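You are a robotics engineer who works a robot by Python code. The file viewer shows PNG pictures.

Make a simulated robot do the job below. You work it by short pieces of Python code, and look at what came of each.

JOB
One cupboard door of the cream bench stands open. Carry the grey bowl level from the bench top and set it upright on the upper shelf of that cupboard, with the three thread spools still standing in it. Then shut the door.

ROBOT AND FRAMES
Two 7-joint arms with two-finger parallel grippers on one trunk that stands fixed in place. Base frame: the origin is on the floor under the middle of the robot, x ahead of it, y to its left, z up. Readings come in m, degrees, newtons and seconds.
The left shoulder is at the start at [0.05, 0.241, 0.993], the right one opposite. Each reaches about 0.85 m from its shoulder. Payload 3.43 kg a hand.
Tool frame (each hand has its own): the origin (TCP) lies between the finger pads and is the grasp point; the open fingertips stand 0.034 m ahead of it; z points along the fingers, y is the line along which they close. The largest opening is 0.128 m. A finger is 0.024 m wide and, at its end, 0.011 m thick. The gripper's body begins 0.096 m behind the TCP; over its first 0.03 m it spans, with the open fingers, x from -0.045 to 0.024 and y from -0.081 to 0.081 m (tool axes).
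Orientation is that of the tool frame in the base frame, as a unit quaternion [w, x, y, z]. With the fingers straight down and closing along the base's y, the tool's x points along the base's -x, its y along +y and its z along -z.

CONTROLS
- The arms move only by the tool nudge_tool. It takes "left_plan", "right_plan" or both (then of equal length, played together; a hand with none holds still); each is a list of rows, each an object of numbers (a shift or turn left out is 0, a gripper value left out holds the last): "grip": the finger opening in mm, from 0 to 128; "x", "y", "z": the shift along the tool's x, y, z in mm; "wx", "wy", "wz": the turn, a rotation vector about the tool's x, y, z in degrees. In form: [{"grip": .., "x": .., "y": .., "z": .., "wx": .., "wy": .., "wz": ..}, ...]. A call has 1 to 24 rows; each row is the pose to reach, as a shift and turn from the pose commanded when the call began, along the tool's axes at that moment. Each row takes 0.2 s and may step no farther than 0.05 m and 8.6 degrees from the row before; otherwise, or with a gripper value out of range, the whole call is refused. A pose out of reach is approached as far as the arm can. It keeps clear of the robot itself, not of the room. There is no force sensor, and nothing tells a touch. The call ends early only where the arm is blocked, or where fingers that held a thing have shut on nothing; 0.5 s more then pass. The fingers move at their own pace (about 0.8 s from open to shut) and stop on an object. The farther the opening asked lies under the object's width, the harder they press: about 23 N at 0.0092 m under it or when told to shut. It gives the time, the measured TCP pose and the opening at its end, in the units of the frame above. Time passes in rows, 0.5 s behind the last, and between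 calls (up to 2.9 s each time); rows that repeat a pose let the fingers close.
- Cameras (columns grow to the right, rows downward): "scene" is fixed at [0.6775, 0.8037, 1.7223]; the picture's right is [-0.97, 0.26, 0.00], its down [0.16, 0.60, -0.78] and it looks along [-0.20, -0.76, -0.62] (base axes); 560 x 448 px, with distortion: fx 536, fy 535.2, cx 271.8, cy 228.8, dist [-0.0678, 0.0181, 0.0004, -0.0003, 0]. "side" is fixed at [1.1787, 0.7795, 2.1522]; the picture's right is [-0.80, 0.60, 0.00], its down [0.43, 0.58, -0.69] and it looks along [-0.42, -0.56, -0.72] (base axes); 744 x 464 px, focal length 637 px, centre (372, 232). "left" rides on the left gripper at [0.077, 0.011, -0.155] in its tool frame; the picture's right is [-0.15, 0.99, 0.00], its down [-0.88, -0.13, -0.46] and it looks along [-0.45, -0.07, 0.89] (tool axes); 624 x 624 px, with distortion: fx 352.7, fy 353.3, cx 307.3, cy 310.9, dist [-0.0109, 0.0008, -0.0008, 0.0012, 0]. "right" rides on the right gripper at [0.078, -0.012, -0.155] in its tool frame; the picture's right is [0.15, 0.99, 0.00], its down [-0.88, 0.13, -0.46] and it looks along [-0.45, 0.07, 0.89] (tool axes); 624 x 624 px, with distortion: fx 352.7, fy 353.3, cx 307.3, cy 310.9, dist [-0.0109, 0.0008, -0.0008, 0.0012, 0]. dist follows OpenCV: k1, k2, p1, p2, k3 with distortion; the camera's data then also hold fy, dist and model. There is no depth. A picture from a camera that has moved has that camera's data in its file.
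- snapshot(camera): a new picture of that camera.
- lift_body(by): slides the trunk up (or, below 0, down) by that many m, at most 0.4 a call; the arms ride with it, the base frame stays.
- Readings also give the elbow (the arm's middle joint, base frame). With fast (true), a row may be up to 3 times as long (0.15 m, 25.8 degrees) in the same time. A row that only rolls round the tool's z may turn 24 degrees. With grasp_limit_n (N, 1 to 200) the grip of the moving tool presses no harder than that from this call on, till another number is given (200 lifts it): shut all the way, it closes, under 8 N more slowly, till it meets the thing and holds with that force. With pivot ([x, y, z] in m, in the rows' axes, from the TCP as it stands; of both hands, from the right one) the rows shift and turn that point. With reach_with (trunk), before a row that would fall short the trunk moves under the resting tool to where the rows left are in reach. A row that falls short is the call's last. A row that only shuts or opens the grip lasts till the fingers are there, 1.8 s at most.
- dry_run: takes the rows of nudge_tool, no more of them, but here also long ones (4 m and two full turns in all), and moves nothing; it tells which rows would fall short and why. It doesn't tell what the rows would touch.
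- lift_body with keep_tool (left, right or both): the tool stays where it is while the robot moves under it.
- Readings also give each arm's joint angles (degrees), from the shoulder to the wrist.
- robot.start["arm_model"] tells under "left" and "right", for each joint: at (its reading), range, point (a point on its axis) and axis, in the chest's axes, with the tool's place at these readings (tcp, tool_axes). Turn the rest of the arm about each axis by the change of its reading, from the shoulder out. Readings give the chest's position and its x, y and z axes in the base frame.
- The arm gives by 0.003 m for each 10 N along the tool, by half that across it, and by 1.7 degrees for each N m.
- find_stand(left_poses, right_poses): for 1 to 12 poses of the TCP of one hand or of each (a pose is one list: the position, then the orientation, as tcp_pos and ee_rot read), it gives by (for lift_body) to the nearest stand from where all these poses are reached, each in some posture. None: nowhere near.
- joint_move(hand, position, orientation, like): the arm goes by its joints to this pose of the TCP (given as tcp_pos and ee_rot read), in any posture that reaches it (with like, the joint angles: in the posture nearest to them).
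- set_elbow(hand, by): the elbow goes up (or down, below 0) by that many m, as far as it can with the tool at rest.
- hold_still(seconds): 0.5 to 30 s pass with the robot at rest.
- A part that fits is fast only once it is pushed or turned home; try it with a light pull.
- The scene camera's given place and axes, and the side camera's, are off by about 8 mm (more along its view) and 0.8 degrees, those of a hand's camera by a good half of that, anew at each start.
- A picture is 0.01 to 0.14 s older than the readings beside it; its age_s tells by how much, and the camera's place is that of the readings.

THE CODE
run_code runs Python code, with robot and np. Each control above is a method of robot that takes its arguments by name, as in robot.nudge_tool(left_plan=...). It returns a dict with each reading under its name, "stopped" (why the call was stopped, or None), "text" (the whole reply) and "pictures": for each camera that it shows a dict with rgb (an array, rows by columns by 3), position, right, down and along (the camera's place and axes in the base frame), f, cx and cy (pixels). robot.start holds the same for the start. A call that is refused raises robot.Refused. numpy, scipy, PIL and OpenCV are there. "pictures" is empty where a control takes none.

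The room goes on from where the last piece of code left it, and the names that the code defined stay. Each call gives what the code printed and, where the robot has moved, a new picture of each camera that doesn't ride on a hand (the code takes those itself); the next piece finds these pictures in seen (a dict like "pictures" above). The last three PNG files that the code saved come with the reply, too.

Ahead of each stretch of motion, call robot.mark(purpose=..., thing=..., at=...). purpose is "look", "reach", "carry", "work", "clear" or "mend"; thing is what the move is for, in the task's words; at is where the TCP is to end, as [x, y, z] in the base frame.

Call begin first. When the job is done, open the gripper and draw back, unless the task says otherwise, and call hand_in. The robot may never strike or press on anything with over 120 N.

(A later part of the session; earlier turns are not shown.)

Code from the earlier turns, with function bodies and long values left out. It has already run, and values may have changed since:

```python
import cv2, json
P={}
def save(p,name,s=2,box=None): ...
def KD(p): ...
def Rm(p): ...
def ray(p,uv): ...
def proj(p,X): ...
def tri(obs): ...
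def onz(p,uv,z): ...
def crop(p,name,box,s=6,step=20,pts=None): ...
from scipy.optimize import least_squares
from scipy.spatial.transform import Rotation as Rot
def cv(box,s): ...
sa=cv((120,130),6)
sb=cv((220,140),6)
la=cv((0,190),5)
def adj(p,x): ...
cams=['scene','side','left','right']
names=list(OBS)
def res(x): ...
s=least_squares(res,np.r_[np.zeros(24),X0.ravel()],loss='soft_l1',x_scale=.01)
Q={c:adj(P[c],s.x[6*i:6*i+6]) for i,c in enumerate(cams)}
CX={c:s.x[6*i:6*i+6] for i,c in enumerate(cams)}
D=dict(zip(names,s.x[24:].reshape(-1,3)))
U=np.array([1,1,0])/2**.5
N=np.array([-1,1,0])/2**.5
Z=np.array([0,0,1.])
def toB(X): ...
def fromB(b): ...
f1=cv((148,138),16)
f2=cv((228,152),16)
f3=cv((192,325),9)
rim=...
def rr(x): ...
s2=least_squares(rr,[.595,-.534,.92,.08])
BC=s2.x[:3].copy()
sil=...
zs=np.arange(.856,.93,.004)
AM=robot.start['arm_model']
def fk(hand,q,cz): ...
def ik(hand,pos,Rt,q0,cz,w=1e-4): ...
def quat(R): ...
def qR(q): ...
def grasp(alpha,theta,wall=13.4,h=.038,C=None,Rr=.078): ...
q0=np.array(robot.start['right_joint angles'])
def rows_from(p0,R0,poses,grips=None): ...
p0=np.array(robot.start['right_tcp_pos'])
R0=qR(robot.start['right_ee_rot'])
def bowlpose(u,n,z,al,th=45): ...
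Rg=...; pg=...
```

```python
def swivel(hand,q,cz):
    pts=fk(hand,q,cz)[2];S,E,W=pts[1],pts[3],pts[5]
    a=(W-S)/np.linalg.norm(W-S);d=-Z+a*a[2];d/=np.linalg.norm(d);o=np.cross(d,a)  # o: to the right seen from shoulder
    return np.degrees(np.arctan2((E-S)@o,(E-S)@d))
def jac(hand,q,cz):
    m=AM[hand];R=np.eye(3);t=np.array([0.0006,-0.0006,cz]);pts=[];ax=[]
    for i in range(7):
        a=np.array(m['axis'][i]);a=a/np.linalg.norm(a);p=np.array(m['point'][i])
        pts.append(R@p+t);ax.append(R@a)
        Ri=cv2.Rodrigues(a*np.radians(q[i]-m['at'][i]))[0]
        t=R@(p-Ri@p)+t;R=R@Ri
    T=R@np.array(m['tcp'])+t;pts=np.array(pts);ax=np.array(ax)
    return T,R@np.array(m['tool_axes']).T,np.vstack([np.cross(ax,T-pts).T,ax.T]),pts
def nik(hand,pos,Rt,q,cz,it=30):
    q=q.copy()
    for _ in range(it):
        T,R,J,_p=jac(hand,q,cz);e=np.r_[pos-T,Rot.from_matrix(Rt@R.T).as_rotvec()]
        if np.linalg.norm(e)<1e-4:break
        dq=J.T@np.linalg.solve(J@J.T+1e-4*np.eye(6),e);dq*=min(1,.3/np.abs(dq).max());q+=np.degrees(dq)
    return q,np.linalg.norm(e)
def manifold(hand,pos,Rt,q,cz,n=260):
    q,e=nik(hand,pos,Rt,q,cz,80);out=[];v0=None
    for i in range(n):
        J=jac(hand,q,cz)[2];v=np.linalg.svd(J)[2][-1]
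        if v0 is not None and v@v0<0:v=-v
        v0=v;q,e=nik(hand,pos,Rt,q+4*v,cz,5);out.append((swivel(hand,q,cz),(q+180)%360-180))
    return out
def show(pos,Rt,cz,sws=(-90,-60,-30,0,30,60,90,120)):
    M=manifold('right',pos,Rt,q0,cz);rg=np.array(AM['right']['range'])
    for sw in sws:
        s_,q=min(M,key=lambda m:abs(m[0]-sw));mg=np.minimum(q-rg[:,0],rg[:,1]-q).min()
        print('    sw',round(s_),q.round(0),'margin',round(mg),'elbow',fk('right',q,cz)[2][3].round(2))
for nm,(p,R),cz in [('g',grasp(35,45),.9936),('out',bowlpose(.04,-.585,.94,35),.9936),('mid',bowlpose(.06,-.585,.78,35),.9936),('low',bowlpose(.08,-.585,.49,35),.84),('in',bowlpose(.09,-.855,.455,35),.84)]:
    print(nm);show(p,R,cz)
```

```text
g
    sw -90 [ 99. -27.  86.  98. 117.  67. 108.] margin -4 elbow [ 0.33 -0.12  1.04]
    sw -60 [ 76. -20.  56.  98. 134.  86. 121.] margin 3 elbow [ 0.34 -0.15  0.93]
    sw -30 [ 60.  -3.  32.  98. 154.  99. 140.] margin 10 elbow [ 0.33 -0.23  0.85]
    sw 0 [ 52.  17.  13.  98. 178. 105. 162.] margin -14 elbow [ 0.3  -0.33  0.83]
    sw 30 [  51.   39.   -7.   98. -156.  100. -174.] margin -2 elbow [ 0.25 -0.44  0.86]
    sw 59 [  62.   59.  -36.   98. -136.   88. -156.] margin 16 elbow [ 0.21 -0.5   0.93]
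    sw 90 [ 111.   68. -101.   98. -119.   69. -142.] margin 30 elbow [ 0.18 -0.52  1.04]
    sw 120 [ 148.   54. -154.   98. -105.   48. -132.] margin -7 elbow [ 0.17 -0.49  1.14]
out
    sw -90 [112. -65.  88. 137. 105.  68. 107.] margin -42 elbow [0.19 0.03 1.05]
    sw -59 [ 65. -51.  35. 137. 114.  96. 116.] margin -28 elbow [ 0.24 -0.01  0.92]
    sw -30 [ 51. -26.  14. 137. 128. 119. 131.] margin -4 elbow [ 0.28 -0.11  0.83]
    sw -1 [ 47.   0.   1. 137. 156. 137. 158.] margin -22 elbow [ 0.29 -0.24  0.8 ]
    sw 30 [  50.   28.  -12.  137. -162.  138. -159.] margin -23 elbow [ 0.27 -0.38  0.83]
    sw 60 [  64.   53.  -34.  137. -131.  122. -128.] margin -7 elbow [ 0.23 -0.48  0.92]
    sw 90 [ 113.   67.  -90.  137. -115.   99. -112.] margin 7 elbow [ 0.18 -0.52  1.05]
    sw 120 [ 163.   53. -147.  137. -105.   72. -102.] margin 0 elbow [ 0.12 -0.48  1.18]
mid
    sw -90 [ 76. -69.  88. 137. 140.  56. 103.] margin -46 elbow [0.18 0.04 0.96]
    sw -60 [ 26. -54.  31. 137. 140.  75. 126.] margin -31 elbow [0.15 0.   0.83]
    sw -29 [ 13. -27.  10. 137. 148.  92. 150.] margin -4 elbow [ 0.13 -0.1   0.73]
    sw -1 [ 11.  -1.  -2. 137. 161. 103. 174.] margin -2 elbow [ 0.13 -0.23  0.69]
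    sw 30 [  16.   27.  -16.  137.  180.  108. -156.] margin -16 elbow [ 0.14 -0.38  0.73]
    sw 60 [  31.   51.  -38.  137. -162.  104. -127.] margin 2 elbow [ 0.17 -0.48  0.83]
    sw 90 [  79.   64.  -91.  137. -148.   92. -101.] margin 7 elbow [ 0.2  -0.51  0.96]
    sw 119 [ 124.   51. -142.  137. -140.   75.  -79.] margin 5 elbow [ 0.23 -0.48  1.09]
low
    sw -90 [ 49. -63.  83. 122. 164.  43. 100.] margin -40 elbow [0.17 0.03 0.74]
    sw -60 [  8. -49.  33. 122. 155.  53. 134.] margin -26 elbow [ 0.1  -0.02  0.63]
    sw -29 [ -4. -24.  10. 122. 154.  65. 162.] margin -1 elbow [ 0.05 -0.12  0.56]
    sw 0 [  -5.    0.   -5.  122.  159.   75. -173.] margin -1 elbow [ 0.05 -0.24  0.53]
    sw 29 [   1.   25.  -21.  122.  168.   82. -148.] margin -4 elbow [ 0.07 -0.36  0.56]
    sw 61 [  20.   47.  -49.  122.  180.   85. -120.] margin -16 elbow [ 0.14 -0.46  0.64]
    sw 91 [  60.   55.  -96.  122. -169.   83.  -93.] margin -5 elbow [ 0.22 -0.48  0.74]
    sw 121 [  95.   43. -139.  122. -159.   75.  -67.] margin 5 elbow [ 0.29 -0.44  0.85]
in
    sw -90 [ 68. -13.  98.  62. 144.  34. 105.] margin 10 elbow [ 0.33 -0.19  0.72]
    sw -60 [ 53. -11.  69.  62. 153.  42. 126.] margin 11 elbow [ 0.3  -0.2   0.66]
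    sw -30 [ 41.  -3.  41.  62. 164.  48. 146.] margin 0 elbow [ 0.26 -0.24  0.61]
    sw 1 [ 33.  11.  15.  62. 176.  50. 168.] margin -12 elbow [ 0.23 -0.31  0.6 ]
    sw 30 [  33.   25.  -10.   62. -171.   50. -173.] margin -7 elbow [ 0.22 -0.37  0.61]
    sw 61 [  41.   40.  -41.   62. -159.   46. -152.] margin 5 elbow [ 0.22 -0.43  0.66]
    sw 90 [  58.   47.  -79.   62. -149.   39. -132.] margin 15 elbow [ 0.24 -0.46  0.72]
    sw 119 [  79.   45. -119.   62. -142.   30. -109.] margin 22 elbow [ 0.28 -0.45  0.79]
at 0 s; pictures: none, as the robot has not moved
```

```python
import time
def grasp(alpha,theta,wall=13.4,h=.038,C=None,Rr=.078,side=-1):
    C=BC if C is None else C
    a,t,w=np.radians([alpha,theta,wall])
    er=side*np.cos(a)*U+np.sin(a)*N; et=side*np.sin(a)*U-np.cos(a)*N
    dw=-np.cos(w)*Z-np.sin(w)*er; nrm=np.cos(w)*er-np.sin(w)*Z; y=side*nrm
    z=np.sin(t)*dw+np.cos(t)*et; x=np.cross(y,z)
    sA=-h/np.tan(t); sB=.024*np.sin(t); s0=(sA+sB)/2
    sag=((sB-sA)/2)**2/(2*.073)
    corner=C+Rr*er+dw*h-s0*et-nrm*(.003+sag)/2
    return corner-.012*x-.034*z,np.array([x,y,z]).T
def bowlpose(u,n,z,al,th=45): return grasp(al,th,C=fromB([u,n,z]))
t0=time.time()
for dz in [-.16,-.10,0]:
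 for th in [45,38]:
  for al,uo,alo in [(10,-.03,10),(10,-.03,-10),(10,-.03,-30),(10,-.08,0),(10,-.08,-20)]:
    pg,Rg=grasp(al,th)
    L=[(pg-.09*Rg[:,2],Rg),(pg,Rg),(pg+.02*Z,Rg),bowlpose(uo,-.615,.94,alo,th),bowlpose(uo,-.615,.83,alo,th),bowlpose(uo,-.615,.72,alo,th),bowlpose(.02,-.635,.61,alo/2,th),bowlpose(.08,-.76,.50,10,th),bowlpose(.10,-.855,.455,15,th)]
    r=robot.dry_run(right_plan=rows_from(p0+dz*Z,R0,L))
    print(dz,th,al,uo,alo,r['text'][:150])
print(time.time()-t0)
```

```text
-0.16 45 10 -0.03 10 right hand would fall short: row 1, 4, 5, 6, 7 (row 1: the arm would meet the robot's body; short by 0.004 m and 2.0 degrees; another posture of the a
-0.16 45 10 -0.03 -10 right hand would fall short: row 1 (row 1: the arm would meet the robot's body; short by 0.004 m and 2.0 degrees; another posture of the arm reaches t
-0.16 45 10 -0.03 -30 right hand would fall short: row 1 (row 1: the arm would meet the robot's body; short by 0.004 m and 2.0 degrees; another posture of the arm reaches t
-0.16 45 10 -0.08 0 right hand would fall short: row 1 (row 1: the arm would meet the robot's body; short by 0.004 m and 2.0 degrees; another posture of the arm reaches t
-0.16 45 10 -0.08 -20 right hand would fall short: row 1 (row 1: the arm would meet the robot's body; short by 0.004 m and 2.0 degrees; another posture of the arm reaches t
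-0.16 38 10 -0.03 10 right hand would fall short: row 1, 4, 5, 6, 7, 8, 9 (row 1: the arm would meet the robot's body; short by 0.013 m and 7.0 degrees; another posture of
-0.16 38 10 -0.03 -10 right hand would fall short: row 1, 8, 9 (row 1: the arm would meet the robot's body; short by 0.013 m and 7.0 degrees; another posture of the arm rea
-0.16 38 10 -0.03 -30 right hand would fall short: row 1, 8, 9 (row 1: the arm would meet the robot's body; short by 0.013 m and 7.0 degrees; another posture of the arm rea
-0.16 38 10 -0.08 0 right hand would fall short: row 1, 4, 5, 7, 8, 9 (row 1: the arm would meet the robot's body; short by 0.013 m and 7.0 degrees; another posture of th
-0.16 38 10 -0.08 -20 right hand would fall short: row 1, 8, 9 (row 1: the arm would meet the robot's body; short by 0.013 m and 7.0 degrees; another posture of the arm rea
-0.1 45 10 -0.03 10 right hand would fall short: row 4, 5, 6, 7, 8, 9 (row 4: the arm would meet the robot's body; short by 0.047 m and 0.0 degrees; another posture of th
-0.1 45 10 -0.03 -10 right hand would fall short: row 8 (row 8: the arm would meet the robot's body; short by 0.075 m and 7.0 degrees; another posture of the arm reaches t
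-0.1 45 10 -0.03 -30 every row is in reach
-0.1 45 10 -0.08 0 right hand would fall short: row 8, 9 (row 8: the arm would meet the robot's body; short by 0.122 m and 7.0 degrees; another posture of the arm reache
-0.1 45 10 -0.08 -20 every row is in reach
-0.1 38 10 -0.03 10 right hand would fall short: row 1, 4, 5, 6, 7, 8, 9 (row 1: the arm would meet the robot's body; short by 0.005 m and 2.0 degrees; another posture of
-0.1 38 10 -0.03 -10 right hand would fall short: row 1, 7, 8, 9 (row 1: the arm would meet the robot's body; short by 0.005 m and 2.0 degrees; another posture of the arm 
-0.1 38 10 -0.03 -30 right hand would fall short: row 1, 8, 9 (row 1: the arm would meet the robot's body; short by 0.005 m and 2.0 degrees; another posture of the arm rea
-0.1 38 10 -0.08 0 right hand would fall short: row 1, 7, 8, 9 (row 1: the arm would meet the robot's body; short by 0.005 m and 2.0 degrees; another posture of the arm 
-0.1 38 10 -0.08 -20 right hand would fall short: row 1, 8, 9 (row 1: the arm would meet the robot's body; short by 0.005 m and 2.0 degrees; another posture of the arm rea
0 45 10 -0.03 10 right hand would fall short: row 5, 6, 7, 8, 9 (row 5: joint 4 at its end (1 is at the shoulder); short by 0.046 m and 0.0 degrees; the last pose is i
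0 45 10 -0.03 -10 right hand would fall short: row 7, 8, 9 (row 7: joint 3, 5 at its end (1 is at the shoulder); short by 0.027 m and 1.0 degrees; the last pose is in r
0 45 10 -0.03 -30 right hand would fall short: row 8, 9 (row 8: joint 3, 5 at its end (1 is at the shoulder); short by 0.125 m and 20.0 degrees; the last pose is in rea
0 45 10 -0.08 0 right hand would fall short: row 7, 8, 9 (row 7: joint 3, 5 at its end (1 is at the shoulder); short by 0.072 m and 0.0 degrees; the last pose is in r
0 45 10 -0.08 -20 right hand would fall short: row 8, 9 (row 8: joint 3, 5 at its end (1 is at the shoulder); short by 0.151 m and 19.0 degrees; the last pose is in rea
0 38 10 -0.03 10 right hand would fall short: row 4, 5, 6, 7, 8, 9 (row 4: the arm would meet the robot's body; short by 0.123 m and 0.0 degrees; the last pose is in r
0 38 10 -0.03 -10 right hand would fall short: row 7, 8, 9 (row 7: joint 3, 5 at its end (1 is at the shoulder); short by 0.077 m and 4.0 degrees; the last pose is in r
0 38 10 -0.03 -30 right hand would fall short: row 7, 8, 9 (row 7: joint 3, 5 at its end (1 is at the shoulder); short by 0.011 m and 2.0 degrees; the last pose is in r
0 38 10 -0.08 0 right hand would fall short: row 7, 8, 9 (row 7: joint 3, 5 at its end (1 is at the shoulder); short by 0.119 m and 0.0 degrees; the last pose is in r
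0 38 10 -0.08 -20 right hand would fall short: row 7, 8, 9 (row 7: joint 3, 5 at its end (1 is at the shoulder); short by 0.038 m and 3.0 degrees; the last pose is in r
19.934794187545776
at 0 s; pictures: scene, side
```

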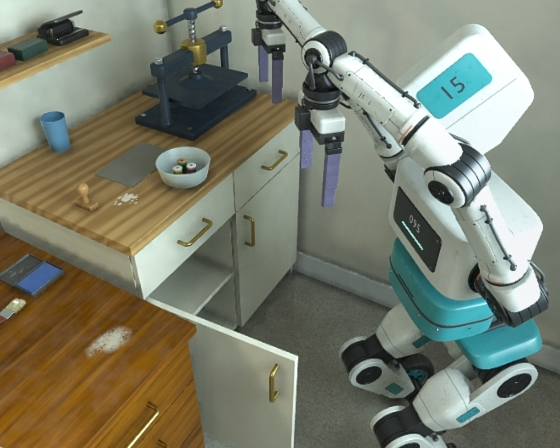

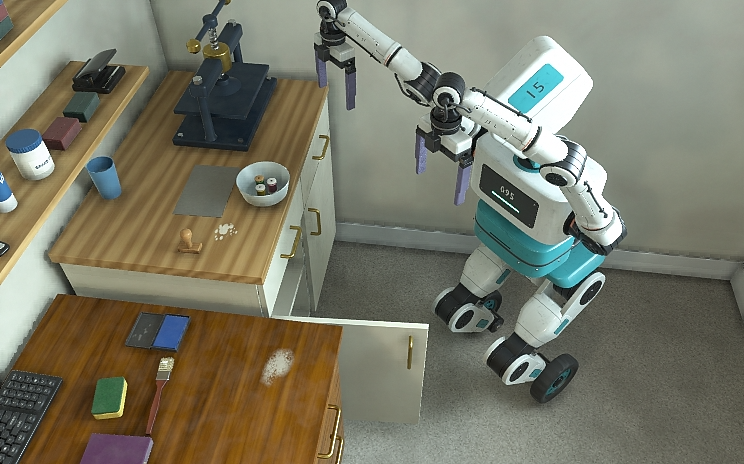

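```python
def flip(q):
    q=q.copy();q[4]+=180;q[5]*=-1;q[6]+=180;return (q+180)%360-180
for side,al in [(-1,10),(1,35)]:
  pg,Rg=grasp(al,45,side=side)
  for cz in [.9936]:
    pre=pg-.13*Rg[:,2]
    M=manifold('right',pre,Rg,q0,cz)
    for sw in [30,60,90]:
        s_,q=min(M,key=lambda m:abs(m[0]-sw))
        for qq in [q,flip(q)]:
            print(side,cz,sw,qq.round(0))
            T=[fk('right',q0+(qq-q0)*t,cz) for t in np.linspace(0,1,9)]
            print('    ',[toB(t[0]).round(2).tolist() for t in T])
```

```text
-1 0.9936 30 [  57.   49.   -1.  114. -157.  128. -128.]
     [[-0.11, -0.6, 1.15], [-0.24, -0.53, 1.12], [-0.29, -0.43, 1.18], [-0.23, -0.38, 1.25], [-0.11, -0.4, 1.29], [-0.0, -0.48, 1.26], [0.04, -0.58, 1.17], [0.02, -0.65, 1.07], [-0.03, -0.69, 1.01]]
-1 0.9936 30 [  57.   49.   -1.  114.   23. -128.   52.]
     [[-0.11, -0.6, 1.15], [-0.27, -0.68, 1.11], [-0.42, -0.69, 1.17], [-0.48, -0.67, 1.29], [-0.41, -0.66, 1.42], [-0.25, -0.69, 1.46], [-0.08, -0.73, 1.37], [-0.0, -0.74, 1.19], [-0.03, -0.69, 1.01]]
-1 0.9936 60 [  71.   73.  -32.  114. -129.  112. -105.]
     [[-0.11, -0.6, 1.15], [-0.27, -0.53, 1.12], [-0.33, -0.41, 1.17], [-0.29, -0.33, 1.25], [-0.16, -0.33, 1.31], [-0.04, -0.41, 1.3], [0.03, -0.52, 1.21], [0.03, -0.62, 1.1], [-0.03, -0.69, 1.01]]
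-1 0.9936 60 [  71.   73.  -32.  114.   51. -112.   75.]
     [[-0.11, -0.6, 1.15], [-0.29, -0.67, 1.12], [-0.47, -0.65, 1.17], [-0.55, -0.57, 1.32], [-0.47, -0.51, 1.49], [-0.26, -0.53, 1.56], [-0.05, -0.62, 1.46], [0.04, -0.69, 1.23], [-0.03, -0.69, 1.01]]
-1 0.9936 90 [ 170.   74. -146.  114. -109.   89.  -92.]
     [[-0.11, -0.6, 1.15], [-0.34, -0.47, 1.19], [-0.4, -0.26, 1.22], [-0.3, -0.1, 1.27], [-0.12, -0.09, 1.32], [0.02, -0.22, 1.34], [0.07, -0.42, 1.29], [0.04, -0.59, 1.17], [-0.03, -0.69, 1.01]]
-1 0.9936 90 [ 170.   74. -146.  114.   71.  -89.   88.]
     [[-0.11, -0.6, 1.15], [-0.37, -0.6, 1.21], [-0.57, -0.42, 1.3], [-0.58, -0.16, 1.42], [-0.39, -0.01, 1.56], [-0.11, -0.1, 1.63], [0.08, -0.37, 1.55], [0.09, -0.62, 1.3], [-0.03, -0.69, 1.01]]
1 0.9936 30 [  61.   42.   -8.  112. -148.  123. -168.]
     [[-0.11, -0.6, 1.15], [-0.24, -0.53, 1.13], [-0.29, -0.43, 1.18], [-0.23, -0.37, 1.26], [-0.11, -0.38, 1.3], [0.01, -0.44, 1.28], [0.09, -0.53, 1.2], [0.1, -0.62, 1.09], [0.07, -0.66, 1.01]]
1 0.9936 30 [  61.   42.   -8.  112.   32. -123.   12.]
     [[-0.11, -0.6, 1.15], [-0.26, -0.68, 1.12], [-0.41, -0.69, 1.18], [-0.46, -0.67, 1.31], [-0.38, -0.64, 1.45], [-0.2, -0.66, 1.49], [-0.01, -0.69, 1.4], [0.09, -0.7, 1.21], [0.07, -0.66, 1.01]]
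1 0.9936 60 [  77.   65.  -38.  112. -124.  105. -149.]
     [[-0.11, -0.6, 1.15], [-0.27, -0.53, 1.13], [-0.34, -0.41, 1.18], [-0.29, -0.32, 1.27], [-0.16, -0.31, 1.33], [-0.02, -0.37, 1.32], [0.08, -0.48, 1.24], [0.1, -0.59, 1.12], [0.07, -0.66, 1.01]]
1 0.9936 60 [  77.   65.  -38.  112.   56. -105.   31.]
     [[-0.11, -0.6, 1.15], [-0.29, -0.67, 1.13], [-0.46, -0.64, 1.19], [-0.53, -0.56, 1.34], [-0.45, -0.49, 1.51], [-0.23, -0.5, 1.58], [0.0, -0.57, 1.49], [0.12, -0.65, 1.26], [0.07, -0.66, 1.01]]
1 0.9936 90 [ 145.   71. -120.  112. -107.   82. -138.]
     [[-0.11, -0.6, 1.15], [-0.32, -0.5, 1.18], [-0.4, -0.3, 1.23], [-0.32, -0.14, 1.29], [-0.14, -0.11, 1.35], [0.03, -0.21, 1.35], [0.12, -0.39, 1.29], [0.13, -0.56, 1.17], [0.07, -0.66, 1.01]]
1 0.9936 90 [ 145.   71. -120.  112.   73.  -82.   42.]
     [[-0.11, -0.6, 1.15], [-0.34, -0.62, 1.19], [-0.53, -0.49, 1.28], [-0.58, -0.28, 1.42], [-0.42, -0.12, 1.57], [-0.14, -0.15, 1.64], [0.1, -0.35, 1.55], [0.17, -0.57, 1.3], [0.07, -0.66, 1.01]]
at 0 s; pictures: none, as the robot has not moved
```

```python
pl=np.array(robot.start['left_tcp_pos']);Rl=qR(robot.start['left_ee_rot'])
def box(xs,ys,zs,n=6):
    o=[]
    for t in np.linspace(0,1,n):
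        for a in (0,1):
            for b in (0,1):
                o+=[(xs[0]+t*(xs[1]-xs[0]),ys[a],zs[b]),(xs[a],ys[0]+t*(ys[1]-ys[0]),zs[b]),(xs[a],ys[b],zs[0]+t*(zs[1]-zs[0]))]
    return np.array(o)
G=np.vstack([box((-.045,.024),(-.081,.081),(-.096,-.126)),box((-.012,.012),(.064,.075),(.034,.034),2),box((-.012,.012),(-.064,-.075),(.034,.034),2),[[0,0,-.236],[.077,.011,-.155]]])
W=np.vstack([G@Rl.T+pl,G@R0.T+p0])
crop(P['scene'],'a.png',(240,0,400,220),6,20,proj(Q['scene'],W))
crop(P['side'],'b.png',(300,0,510,220),6,20,proj(Q['side'],W))
```

```text
at 0 s; pictures: a.png, b.png
```

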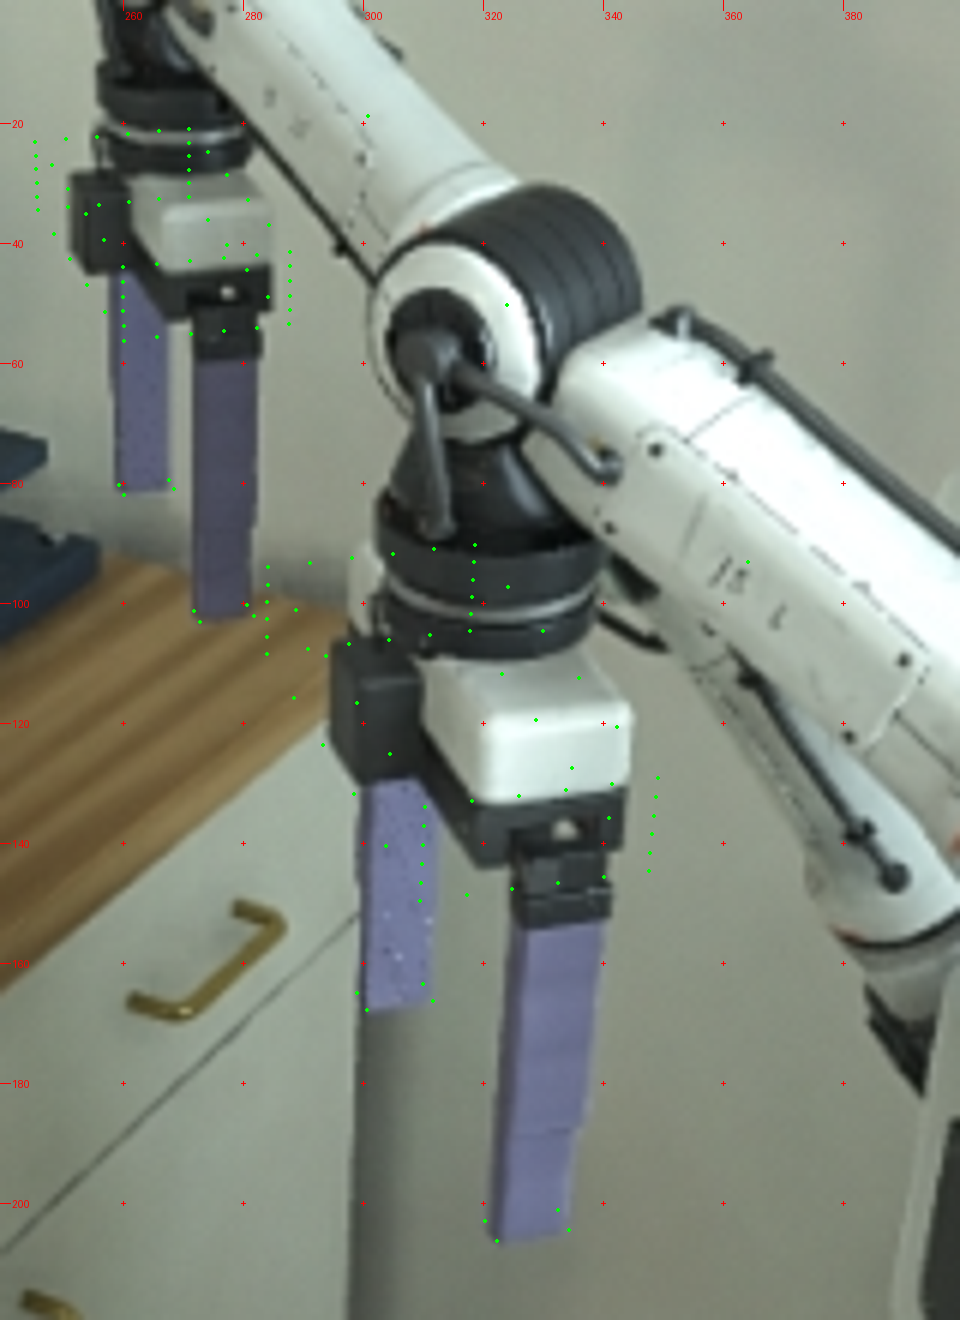

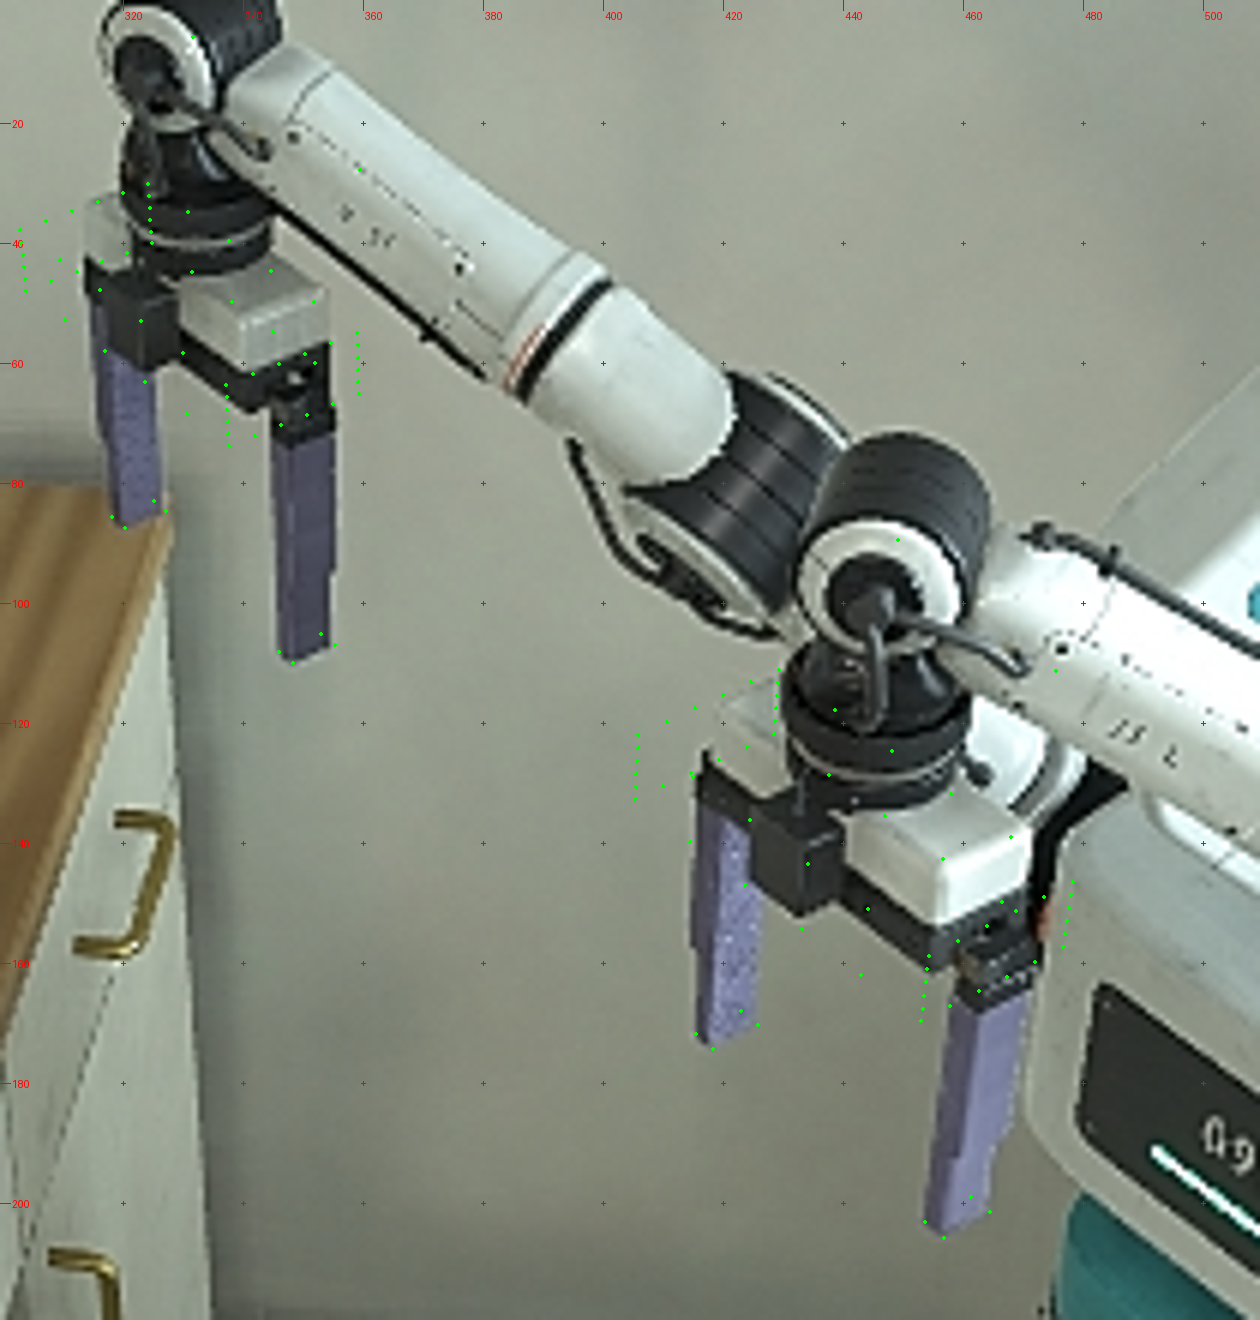

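```python
def route(al=0,th=47,uo=-.05,no=-.615,alo=-20,uf=.11,alf=8,nf=-.85):
    pg,Rg=grasp(al,th);pf,Rf=bowlpose(uf,nf,.455,alf,th)
    return [(pg-.08*Rg[:,2],Rg),(pg,Rg),(pg+.02*Z,Rg),bowlpose(uo,no,.94,alo,th),bowlpose(uo,no,.83,alo,th),bowlpose(uo,no,.72,alo,th),bowlpose(.03,no-.025,.61,alo*.6,th),bowlpose(uf-.02,-.75,.51,alf-8,th),bowlpose(uf,nf,.47,alf,th),(pf,Rf),(pf-.07*Rf[:,2],Rf),(pf-.07*Rf[:,2]+fromB([-.02,.12,.04]),Rf)]
for kw in [{},dict(al=5),dict(al=10),dict(no=-.595),dict(no=-.575),dict(uo=-.02),dict(uo=0),dict(alo=-10),dict(uf=.14),dict(uf=.14,alf=15),dict(nf=-.82),dict(th=43),dict(th=51)]:
    r=robot.dry_run(right_plan=rows_from(p0-.16*Z,R0,route(**kw)))
    print(kw,r['text'][:150])
```

```text
{} right hand would fall short: row 12 (row 12: the arm would meet the robot's body; short by 0.009 m and 0.0 degrees; another posture of the arm reaches
{'al': 5} right hand would fall short: row 12 (row 12: the arm would meet the robot's body; short by 0.009 m and 0.0 degrees; another posture of the arm reaches
{'al': 10} right hand would fall short: row 12 (row 12: the arm would meet the robot's body; short by 0.009 m and 0.0 degrees; another posture of the arm reaches
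{'no': -0.595} right hand would fall short: row 12 (row 12: the arm would meet the robot's body; short by 0.005 m and 0.0 degrees; another posture of the arm reaches
{'no': -0.575} right hand would fall short: row 12 (row 12: the arm would meet the robot's body; short by 0.009 m and 0.0 degrees; another posture of the arm reaches
{'uo': -0.02} right hand would fall short: row 12 (row 12: the arm would meet the robot's body; short by 0.011 m and 0.0 degrees; another posture of the arm reaches
{'uo': 0} right hand would fall short: row 12 (row 12: the arm would meet the robot's body; short by 0.018 m and 0.0 degrees; another posture of the arm reaches
{'alo': -10} right hand would fall short: row 12 (row 12: the arm would meet the robot's body; short by 0.02 m and 0.0 degrees; another posture of the arm reaches 
{'uf': 0.14} right hand would fall short: row 12 (row 12: the arm would meet the robot's body; short by 0.052 m and 0.0 degrees; another posture of the arm reaches
{'uf': 0.14, 'alf': 15} right hand would fall short: row 12 (row 12: the arm would meet the robot's body; short by 0.064 m and 0.0 degrees; another posture of the arm reaches
{'nf': -0.82} right hand would fall short: row 12 (row 12: the arm would meet the robot's body; short by 0.053 m and 0.0 degrees; another posture of the arm reaches
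{'th': 43} right hand would fall short: row 12 (row 12: the arm would meet the robot's body; short by 0.07 m and 0.0 degrees; another posture of the arm reaches 
{'th': 51} right hand would fall short: row 12 (row 12: the arm would meet the robot's body; short by 0.02 m and 0.0 degrees; another posture of the arm reaches
at 0 s; pictures: scene, side
```

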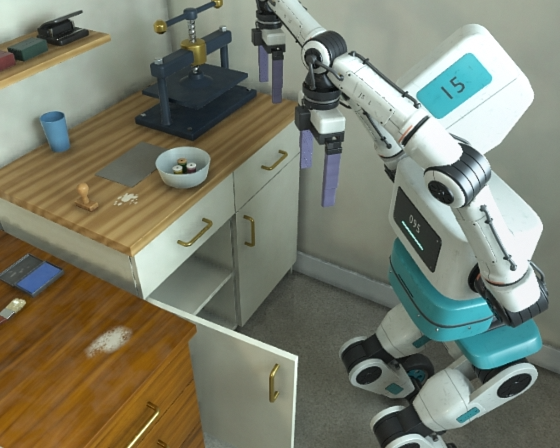

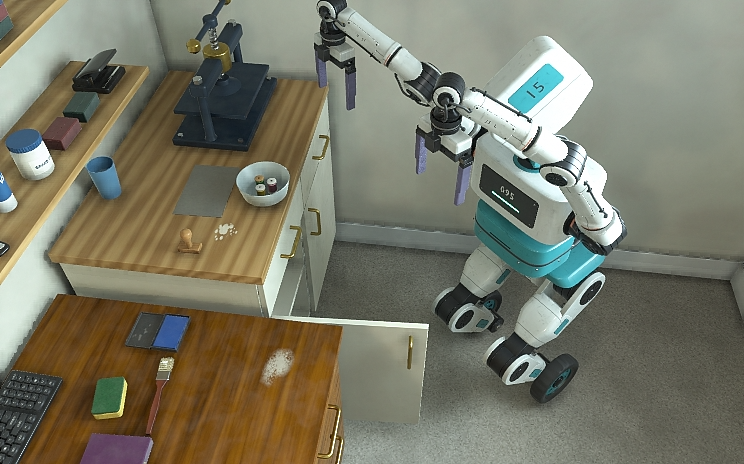

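```python
from scipy.interpolate import CubicSpline, PchipInterpolator
AL,TH=8,47
pg,Rg=grasp(AL,TH)
robot.mark(purpose='reach',thing='grey bowl',at=[float(v) for v in pg])
r=robot.lift_body(by=-0.16);print(r['text'])
pc=np.array(r['right_tcp_pos']);Rc=qR(r['right_ee_rot'])
pre=pg-.08*Rg[:,2]
def ease(n,a=.25):
    t=np.arange(1,n+1)/n;v=1/(1-a)
    return np.where(t<a,v*t*t/(2*a),np.where(t>1-a,1-v*(1-t)**2/(2*a),v*(t-a/2)))
def line(pa,Ra,pb,Rb,n,a=.25):
    rv=Rot.from_matrix(Rb@Ra.T).as_rotvec()
    return [(pa+(pb-pa)*s,Rot.from_rotvec(rv*s).as_matrix()@Ra) for s in ease(n,a)]
L=line(pc,Rc,pre,Rg,12)
rows=rows_from(pc,Rc,L,[32]*len(L))
d=robot.dry_run(right_plan=rows);print(d['text'])
if 'every row' in d['text']:
    r=robot.nudge_tool(right_plan=rows);print(r['text'])
    S1={c:robot.snapshot(camera=c)['pictures'][c] for c in cams};r1=r
    save(S1['right'],'right.png',1.8);save(S1['left'],'left.png',1.5)
```

```text
time_s: 2.5
left_tcp_pos: [0.3731, -0.0313, 1.0038]
left_ee_rot: [0.001, 0.0, 1.0, 0.0]
left_gripper_width: 0.1281
left_joint angles: [150.9, -9.3, -114.2, 41.4, 154.7, -115.4, 52.5]
left_elbow: [0.2042, 0.1739, 1.0949]
right_tcp_pos: [0.3432, -0.5051, 0.9892]
right_ee_rot: [-0.001, 0.0, 1.0, 0.0]
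right_gripper_width: 0.128
right_joint angles: [144.6, 0.5, 92.4, 56.3, 39.8, 115.2, 112.4]
right_elbow: [0.2317, -0.2642, 1.0866]
trunk travel left (down, up): [-0.004, 0.397]
chest position: [0.0003, 0.0004, 0.8335]
chest axes: [[1.0, 0.0, 0.0], [0.0, 1.0, 0.0001], [0.0, -0.0001, 1.0]]
every row is in reach
time_s: 5.9
left_tcp_pos: [0.3731, -0.0313, 1.0034]
left_ee_rot: [0.001, 0.0, 1.0, 0.0]
left_gripper_width: 0.1281
left_joint angles: [150.9, -9.2, -114.2, 41.6, 154.7, -115.2, 52.6]
left_elbow: [0.2071, 0.1769, 1.0918]
right_tcp_pos: [0.4911, -0.536, 0.9756]
right_ee_rot: [0.376, 0.449, 0.808, -0.064]
right_gripper_width: 0.0319
right_joint angles: [142.4, -17.3, 100.4, 84.4, 63.5, 62.1, 167.2]
right_elbow: [0.237, -0.1668, 1.0709]
right joints allow a turn about the tool's z of: [0.0, -360.0]
trunk travel left (down, up): [-0.004, 0.397]
chest position: [0.0003, 0.0004, 0.8337]
chest axes: [[1.0, 0.0, 0.0], [0.0, 1.0, 0.0], [0.0, 0.0, 1.0]]
at 6 s; pictures: scene, side, right.png, left.png
```

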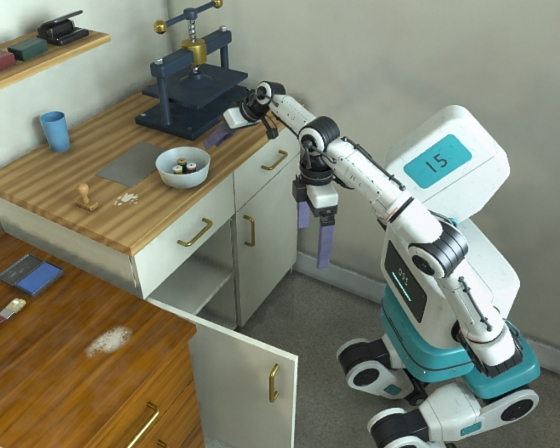

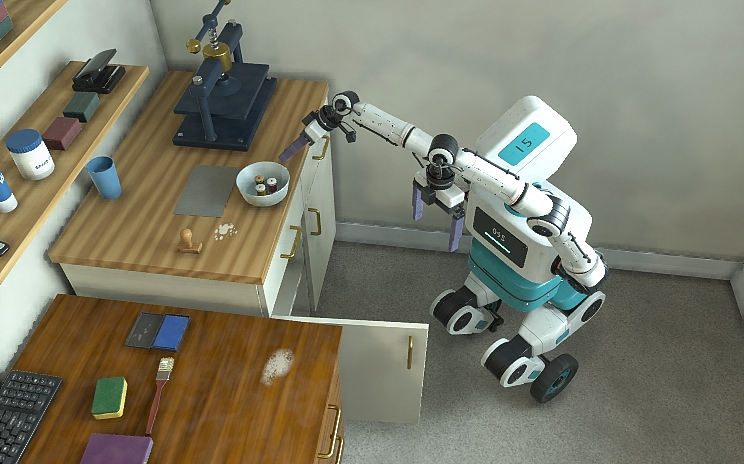

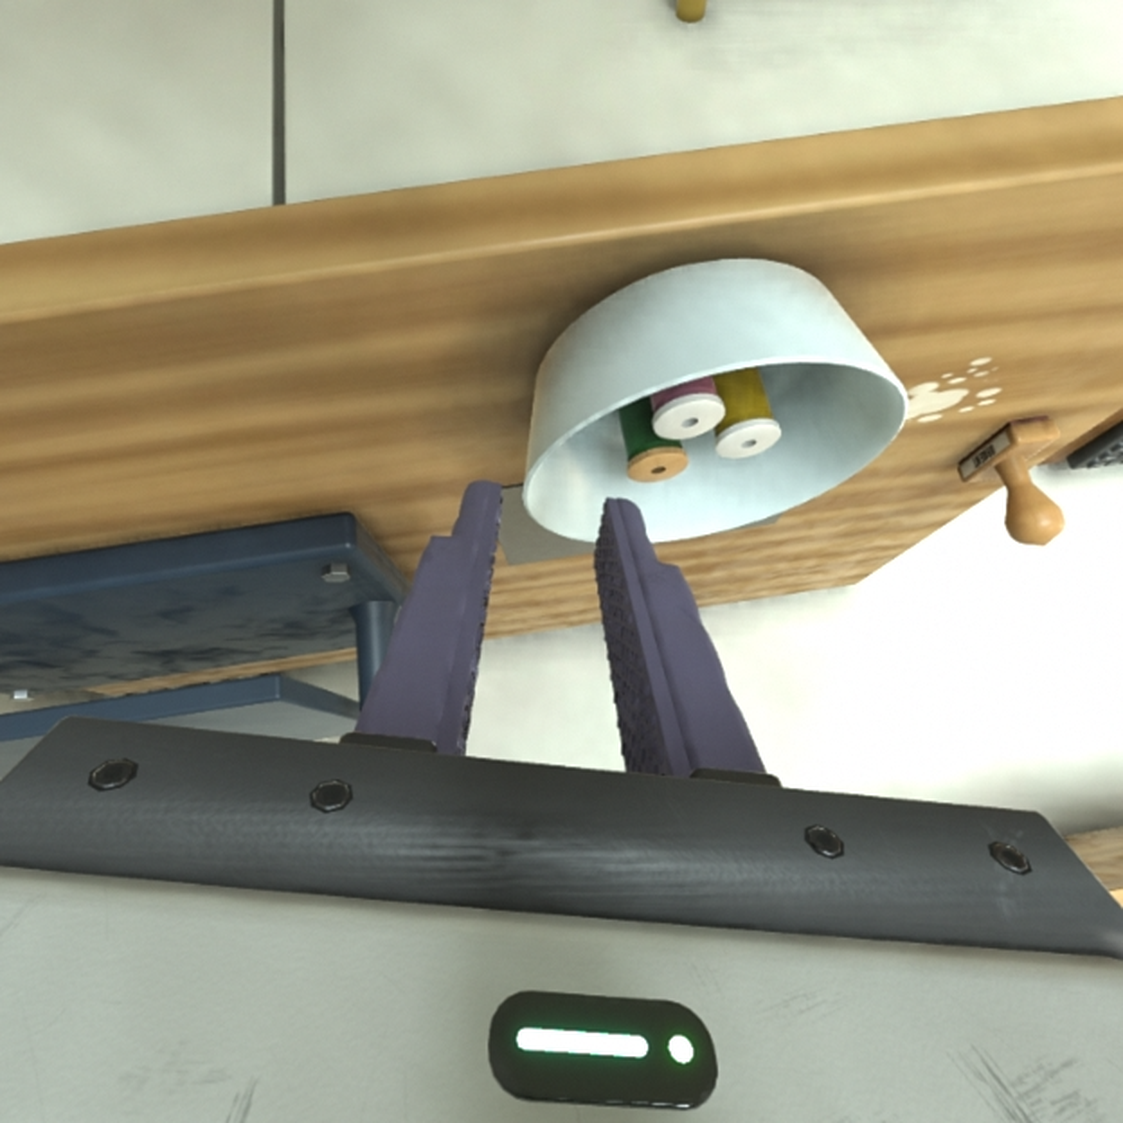

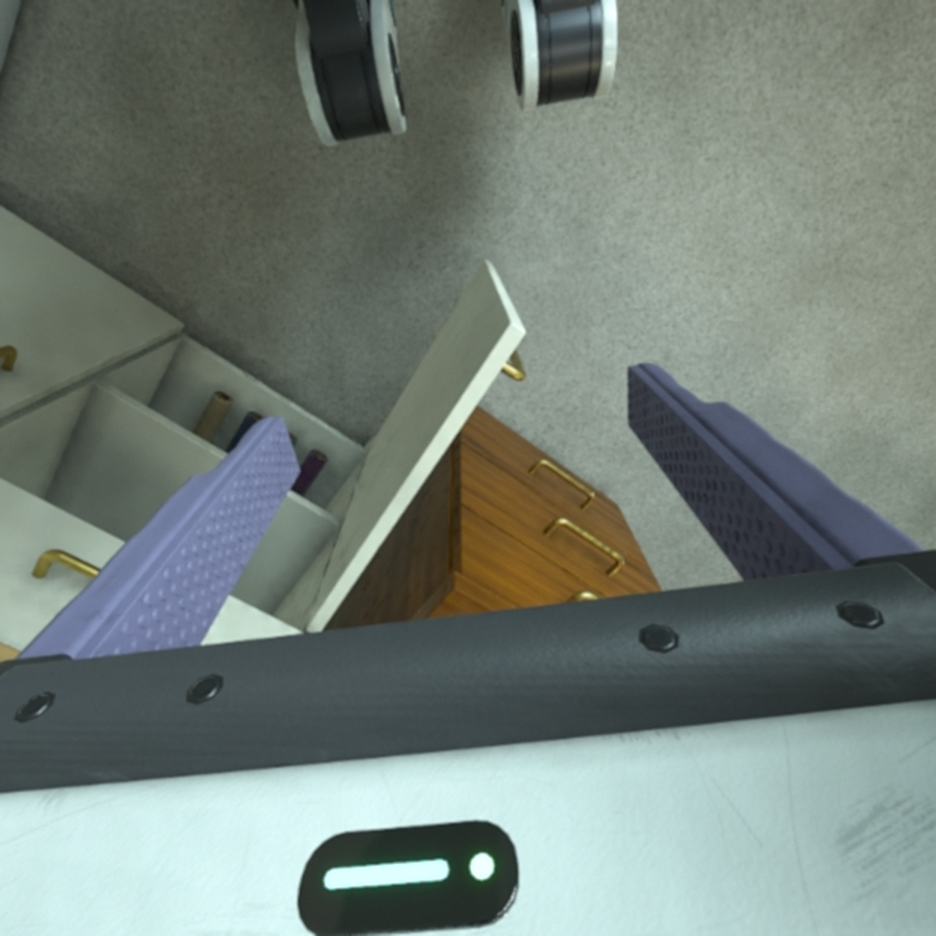

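```python
def fix(c,p):
    if c in('scene','side'): return adj(p,CX[c])
    T=Rm(p).T@Rm(P[c]); return adj(p,np.r_[T@CX[c][:3],T@CX[c][3:]])
def circ(C,R,n=60,Rb=np.eye(3)):
    a=np.linspace(0,2*np.pi,n,endpoint=False);return C+R*np.c_[np.cos(a),np.sin(a),0*a]@Rb.T
q1=fix('right',S1['right'])
pc=np.array(r1['right_tcp_pos']);Rc=qR(r1['right_ee_rot'])
print(pc-pre,np.degrees(Rot.from_matrix(Rc@Rg.T).as_rotvec()))
tips=np.array([[x,y,.034] for x in(-.012,.012) for y in(-.016,.016,-.027,.027)])@Rc.T+pc
W=np.vstack([circ(BC,.078),tips,[D[k] for k in['sp_green','sp_purple','sp_yellow']]])
crop(q1,'a.png',(240,130,520,330),5,20,proj(q1,W))
print(proj(q1,D['h1_far'])*1.8)
```

```text
[0.00099545 0.00144149 0.00076286] [-0.04313894 -0.21673156  0.21973902]
[[697.70617487   5.48742264]]
at 6 s; pictures: a.png
```

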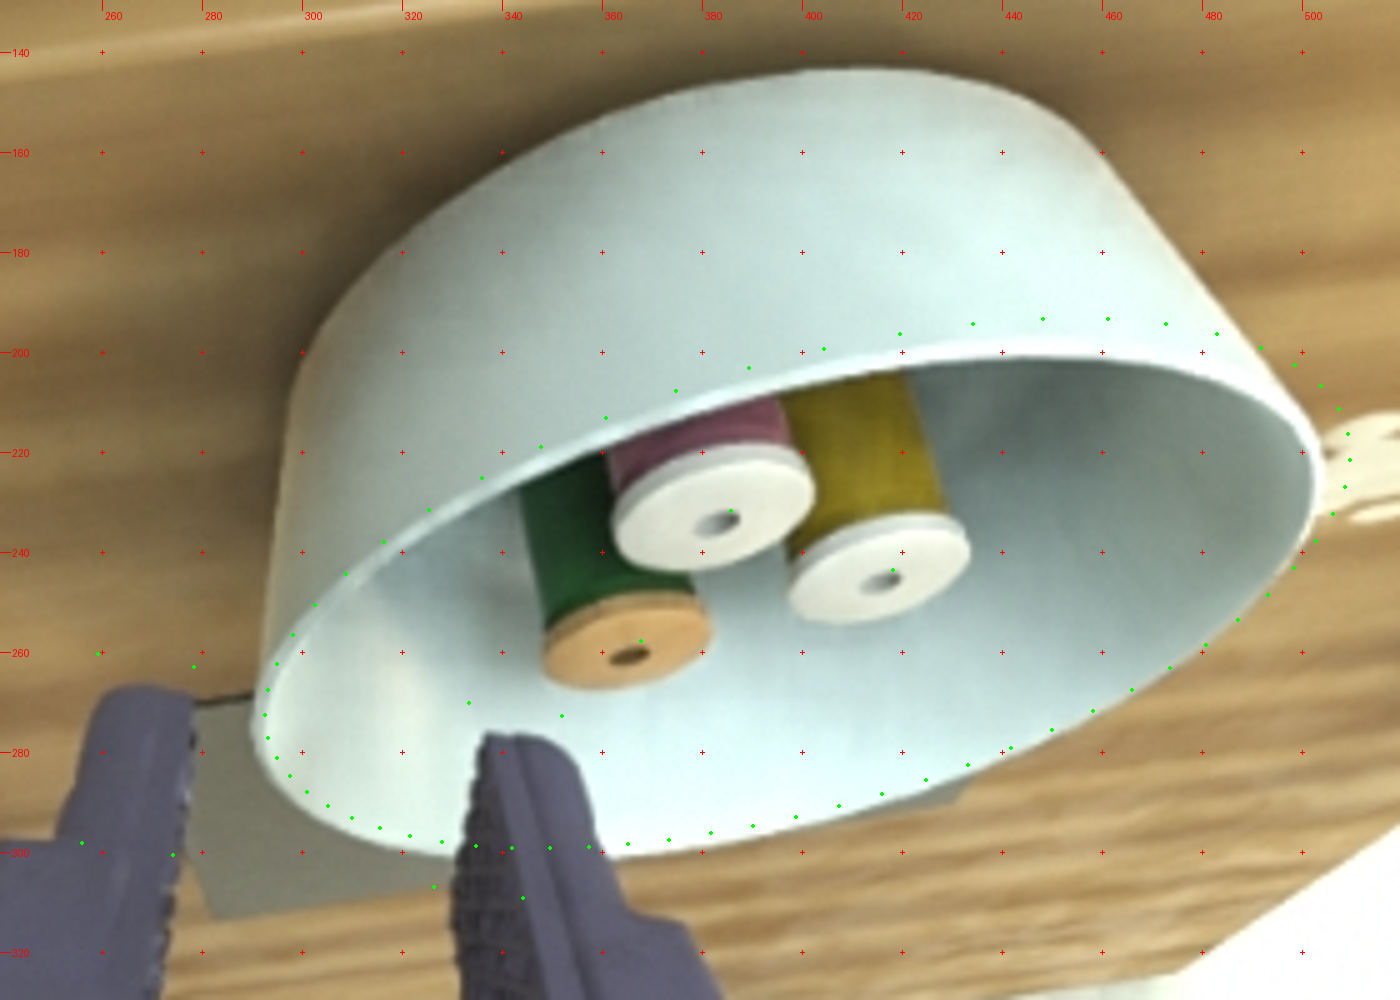

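```python
g=cv((240,130),5)
OB1={'sp_green':g(629,657),'sp_purple':g(717,522),'sp_yellow':g(881,581),'h1_far':(690/1.8-.5,10/1.8-.5)}
rim1=[g(*p) for p in [(251,720),(275,785),(350,834),(440,856),(640,860),(800,834),(1000,768),(1150,688),(1270,585),(1326,480),(1290,402),(1200,357),(1050,341),(900,353),(700,402),(500,476),(350,565),(275,655)]]
def res2(x):
    r=list(res(x[:-4]));C=x[-4:]
    cx=x[18:24];T=Rm(S1['right']).T@Rm(P['right']);q=adj(S1['right'],np.r_[T@cx[:3],T@cx[3:]])
    DD=dict(zip(names,x[24:-4].reshape(-1,3)))
    for k,uv in OB1.items(): r+=list((proj(q,DD[k])[0]-uv)/.7)
    for pt,uv in [((.011,.017,.034),g(486,733)),((.011,-.017,.034),g(194,697)),((-.011,.017,.034),g(449,900))]:
        r+=list((proj(q,pc+Rc@pt)[0]-uv)/1.)
    for uv in rim1: r.append((np.linalg.norm(onz(q,uv,C[2])[:2]-C[:2])-C[3])/.0008)
    q0_=adj(P['right'],cx)
    for uv in rim['right']: r.append((np.linalg.norm(onz(q0_,uv,C[2])[:2]-C[:2])-C[3])/.0008)
    qs=adj(P['scene'],x[:6]);qd=adj(P['side'],x[6:12]);ga=cv((240,0),6);gb=cv((300,0),6)
    for cam,pt,uv in [(qs,pl+Rl@[0,.074,.033],ga(531,1239)),(qs,p0+R0@[0,.074,.033],ga(223,619)),(qd,pl+Rl@[0,.074,.033],gb(961,1226)),(qd,p0+R0@[0,.074,.033],gb(310,654))]:
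        r+=list((proj(cam,pt)[0]-uv)/.6)
    return np.array(r)
s3=least_squares(res2,np.r_[s.x,BC,.078],loss='soft_l1',x_scale=.01)
CX={c:s3.x[6*i:6*i+6] for i,c in enumerate(cams)};Q={c:fix(c,P[c]) for c in cams}
for c in cams: print(c,CX[c][:3].round(4),np.degrees(CX[c][3:]).round(2))
D=dict(zip(names,s3.x[24:-4].reshape(-1,3)))
for k in names: print(k,toB(D[k]).round(4))
BC=s3.x[-4:-1].copy();BR=s3.x[-1];print(toB(BC),BR,s3.fun[-55:].round(1))
q1=fix('right',S1['right'])
zs=np.arange(.858,.926,.004);print(zs)
for nm,pts in [('l',[(258,670),(270,560),(282,460),(292,390),(320,320),(400,238),(500,167),(620,112),(750,79),(860,67)]),('r',[(860,67),(960,76),(1040,105),(1090,143),(1150,215),(1210,292),(1270,368)])]:
    pts=np.array(pts,float);t=np.linspace(0,len(pts)-1,150);pp=PchipInterpolator(np.arange(len(pts)),pts)(t)
    R=np.array([[np.linalg.norm(onz(q1,g(*uv),z)[:2]-BC[:2]) for z in zs] for uv in pp]);print(nm,(R.min(0)*1000).round(1))
print('inner',[np.linalg.norm(onz(q1,g(*uv),BC[2])[:2]-BC[:2]).round(4) for uv in [(267,720),(1314,480)]])
```

```text
scene [-0.0006 -0.0048  0.0018] [0.43 0.03 0.41]
side [-0.0038  0.0005 -0.0055] [-0.07 -0.11  0.07]
left [ 0.0003 -0.     -0.0028] [0.26 0.1  0.15]
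right [-0.0039 -0.0027  0.0015] [0.72 0.42 0.03]
sp_green [ 0.025  -0.8149  0.9077]
sp_purple [ 0.032  -0.7754  0.908 ]
sp_yellow [ 0.0628 -0.8014  0.9075]
h1_far [ 0.0584 -0.7293  0.7471]
h1_near [ 0.1785 -0.7289  0.7469]
h2_near [-0.2786 -0.7309  0.7475]
h2_far [-0.3978 -0.7311  0.7473]
h3_top [-0.1593 -0.7289  0.6144]
h3_bot [-0.1592 -0.7291  0.4946]
cross [-0.1106 -0.7294  0.6612]
door2_bot [-0.113  -0.7299  0.0928]
door2_farbot [-0.5626 -0.729   0.0924]
door_tip_in [ 0.2944 -0.2775  0.6555]
door_tip_out [ 0.312  -0.2755  0.6549]
door_bot_in [ 0.2941 -0.2776  0.0927]
door_bot_out [ 0.3054 -0.2763  0.0798]
door_hinge_in [ 0.3276 -0.7267  0.6555]
drawer_bl [ 0.3445 -0.7277  0.6613]
top_corner [ 0.3565 -0.7245  0.8579]
shelf_far [-0.097  -0.7526  0.3895]
shelf_near [ 0.3261 -0.7518  0.3898]
floor_near [ 0.3225 -0.7479  0.1111]
desk_corner [ 0.3972 -0.5053  0.7405]
dh_top [ 0.3133 -0.3255  0.6082]
desk_h1 [ 0.5802 -0.5154  0.6383]
[ 0.03960142 -0.79613426  0.92233536] 0.07717925106101914 [ 0.  -0.5 -0.1  0.1 -0.2 -0.1  0.6  0.3 -0.3 -0.1 -0.1 -0.8  0.5  0.
 -0.4 -1.3 -1.6 -1.4  2.1  4.   2.5 -0.3 -1.9 -0.4  0.1  0.6  0.6  0.5
 -0.6  0.5  1.5 -0.2 -0.2  0.  -0.3  0.5  0.9  0.7  0.6 -0.1 -1.2 -1.7
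 -0.2  0.3 -0.4 -0.2  0.  -0.9 -0.5  0.1 -0.2  0.5  0.1 -0.   0.1]
[0.858 0.862 0.866 0.87  0.874 0.878 0.882 0.886 0.89  0.894 0.898 0.902
 0.906 0.91  0.914 0.918 0.922 0.926]
l [48.6 53.3 58.  62.6 65.3 66.2 67.2 68.2 69.2 70.1 71.1 72.  72.9 73.8
 74.7 75.9 77.9 80.7]
r [52.  55.5 59.3 63.2 65.7 66.8 67.7 68.7 69.7 70.6 71.6 72.5 73.5 74.5
 75.5 76.9 79.2 82.1]
inner [np.float64(0.0745), np.float64(0.0754)]
at 6 s; pictures: none, as the robot has not moved
```

```python
pg,Rg=grasp(AL,TH,Rr=.0771,h=.039)
def cur(r,h='right'): return np.array(r[h+'_tcp_pos']),qR(r[h+'_ee_rot'])
pc,Rc=cur(r1)
dl=Rg.T@(pg-pc);print(dl)
L=[]
for s_ in ease(6,.3):
    k=min(1,s_*2.2);L.append((pc+Rg@(dl*[k,k,s_]),Rg))
L.append((pg,Rg))
rows=rows_from(pc,Rc,L,[30]*6+[30]);rows.append(dict(rows[-1],grip=0))
r=robot.nudge_tool(right_plan=rows);print(r['text']);r2=r
S2={c:robot.snapshot(camera=c)['pictures'][c] for c in cams}
q2=fix('right',S2['right'])
W=np.vstack([circ(BC,.0771),[D[k] for k in['sp_green','sp_purple','sp_yellow']]])
crop(q2,'a.png',(200,120,624,440),3,20,proj(q2,W))
crop(S2['scene'],'b.png',(140,90,280,200),8,20,proj(Q['scene'],W))
crop(S2['side'],'c.png',(220,100,360,220),8,20,proj(Q['side'],W))
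print(cur(r)[0]-pg)
```

```text
[ 0.00023699 -0.00516456  0.07980123]
time_s: 8.3
left_tcp_pos: [0.3731, -0.0313, 1.0033]
left_ee_rot: [0.001, 0.0, 1.0, 0.0]
left_gripper_width: 0.1281
left_joint angles: [150.9, -9.3, -114.2, 41.3, 154.7, -115.4, 52.5]
left_elbow: [0.2062, 0.1729, 1.093]
right_tcp_pos: [0.5302, -0.5747, 0.9173]
right_ee_rot: [0.375, 0.452, 0.806, -0.066]
right_gripper_width: 0.0067
right_joint angles: [136.2, -10.7, 104.5, 81.0, 67.7, 54.6, 166.0]
right_elbow: [0.2664, -0.2018, 1.0497]
right joints allow a turn about the tool's z of: [10.0, -360.0]
trunk travel left (down, up): [-0.004, 0.397]
chest position: [0.0003, 0.0004, 0.8331]
chest axes: [[1.0, 0.0, 0.0], [0.0, 1.0, 0.0], [0.0, 0.0, 1.0]]
[-0.00036859 -0.00051212 -0.00017185]
at 8 s; pictures: scene, side, a.png, b.png, c.png
```

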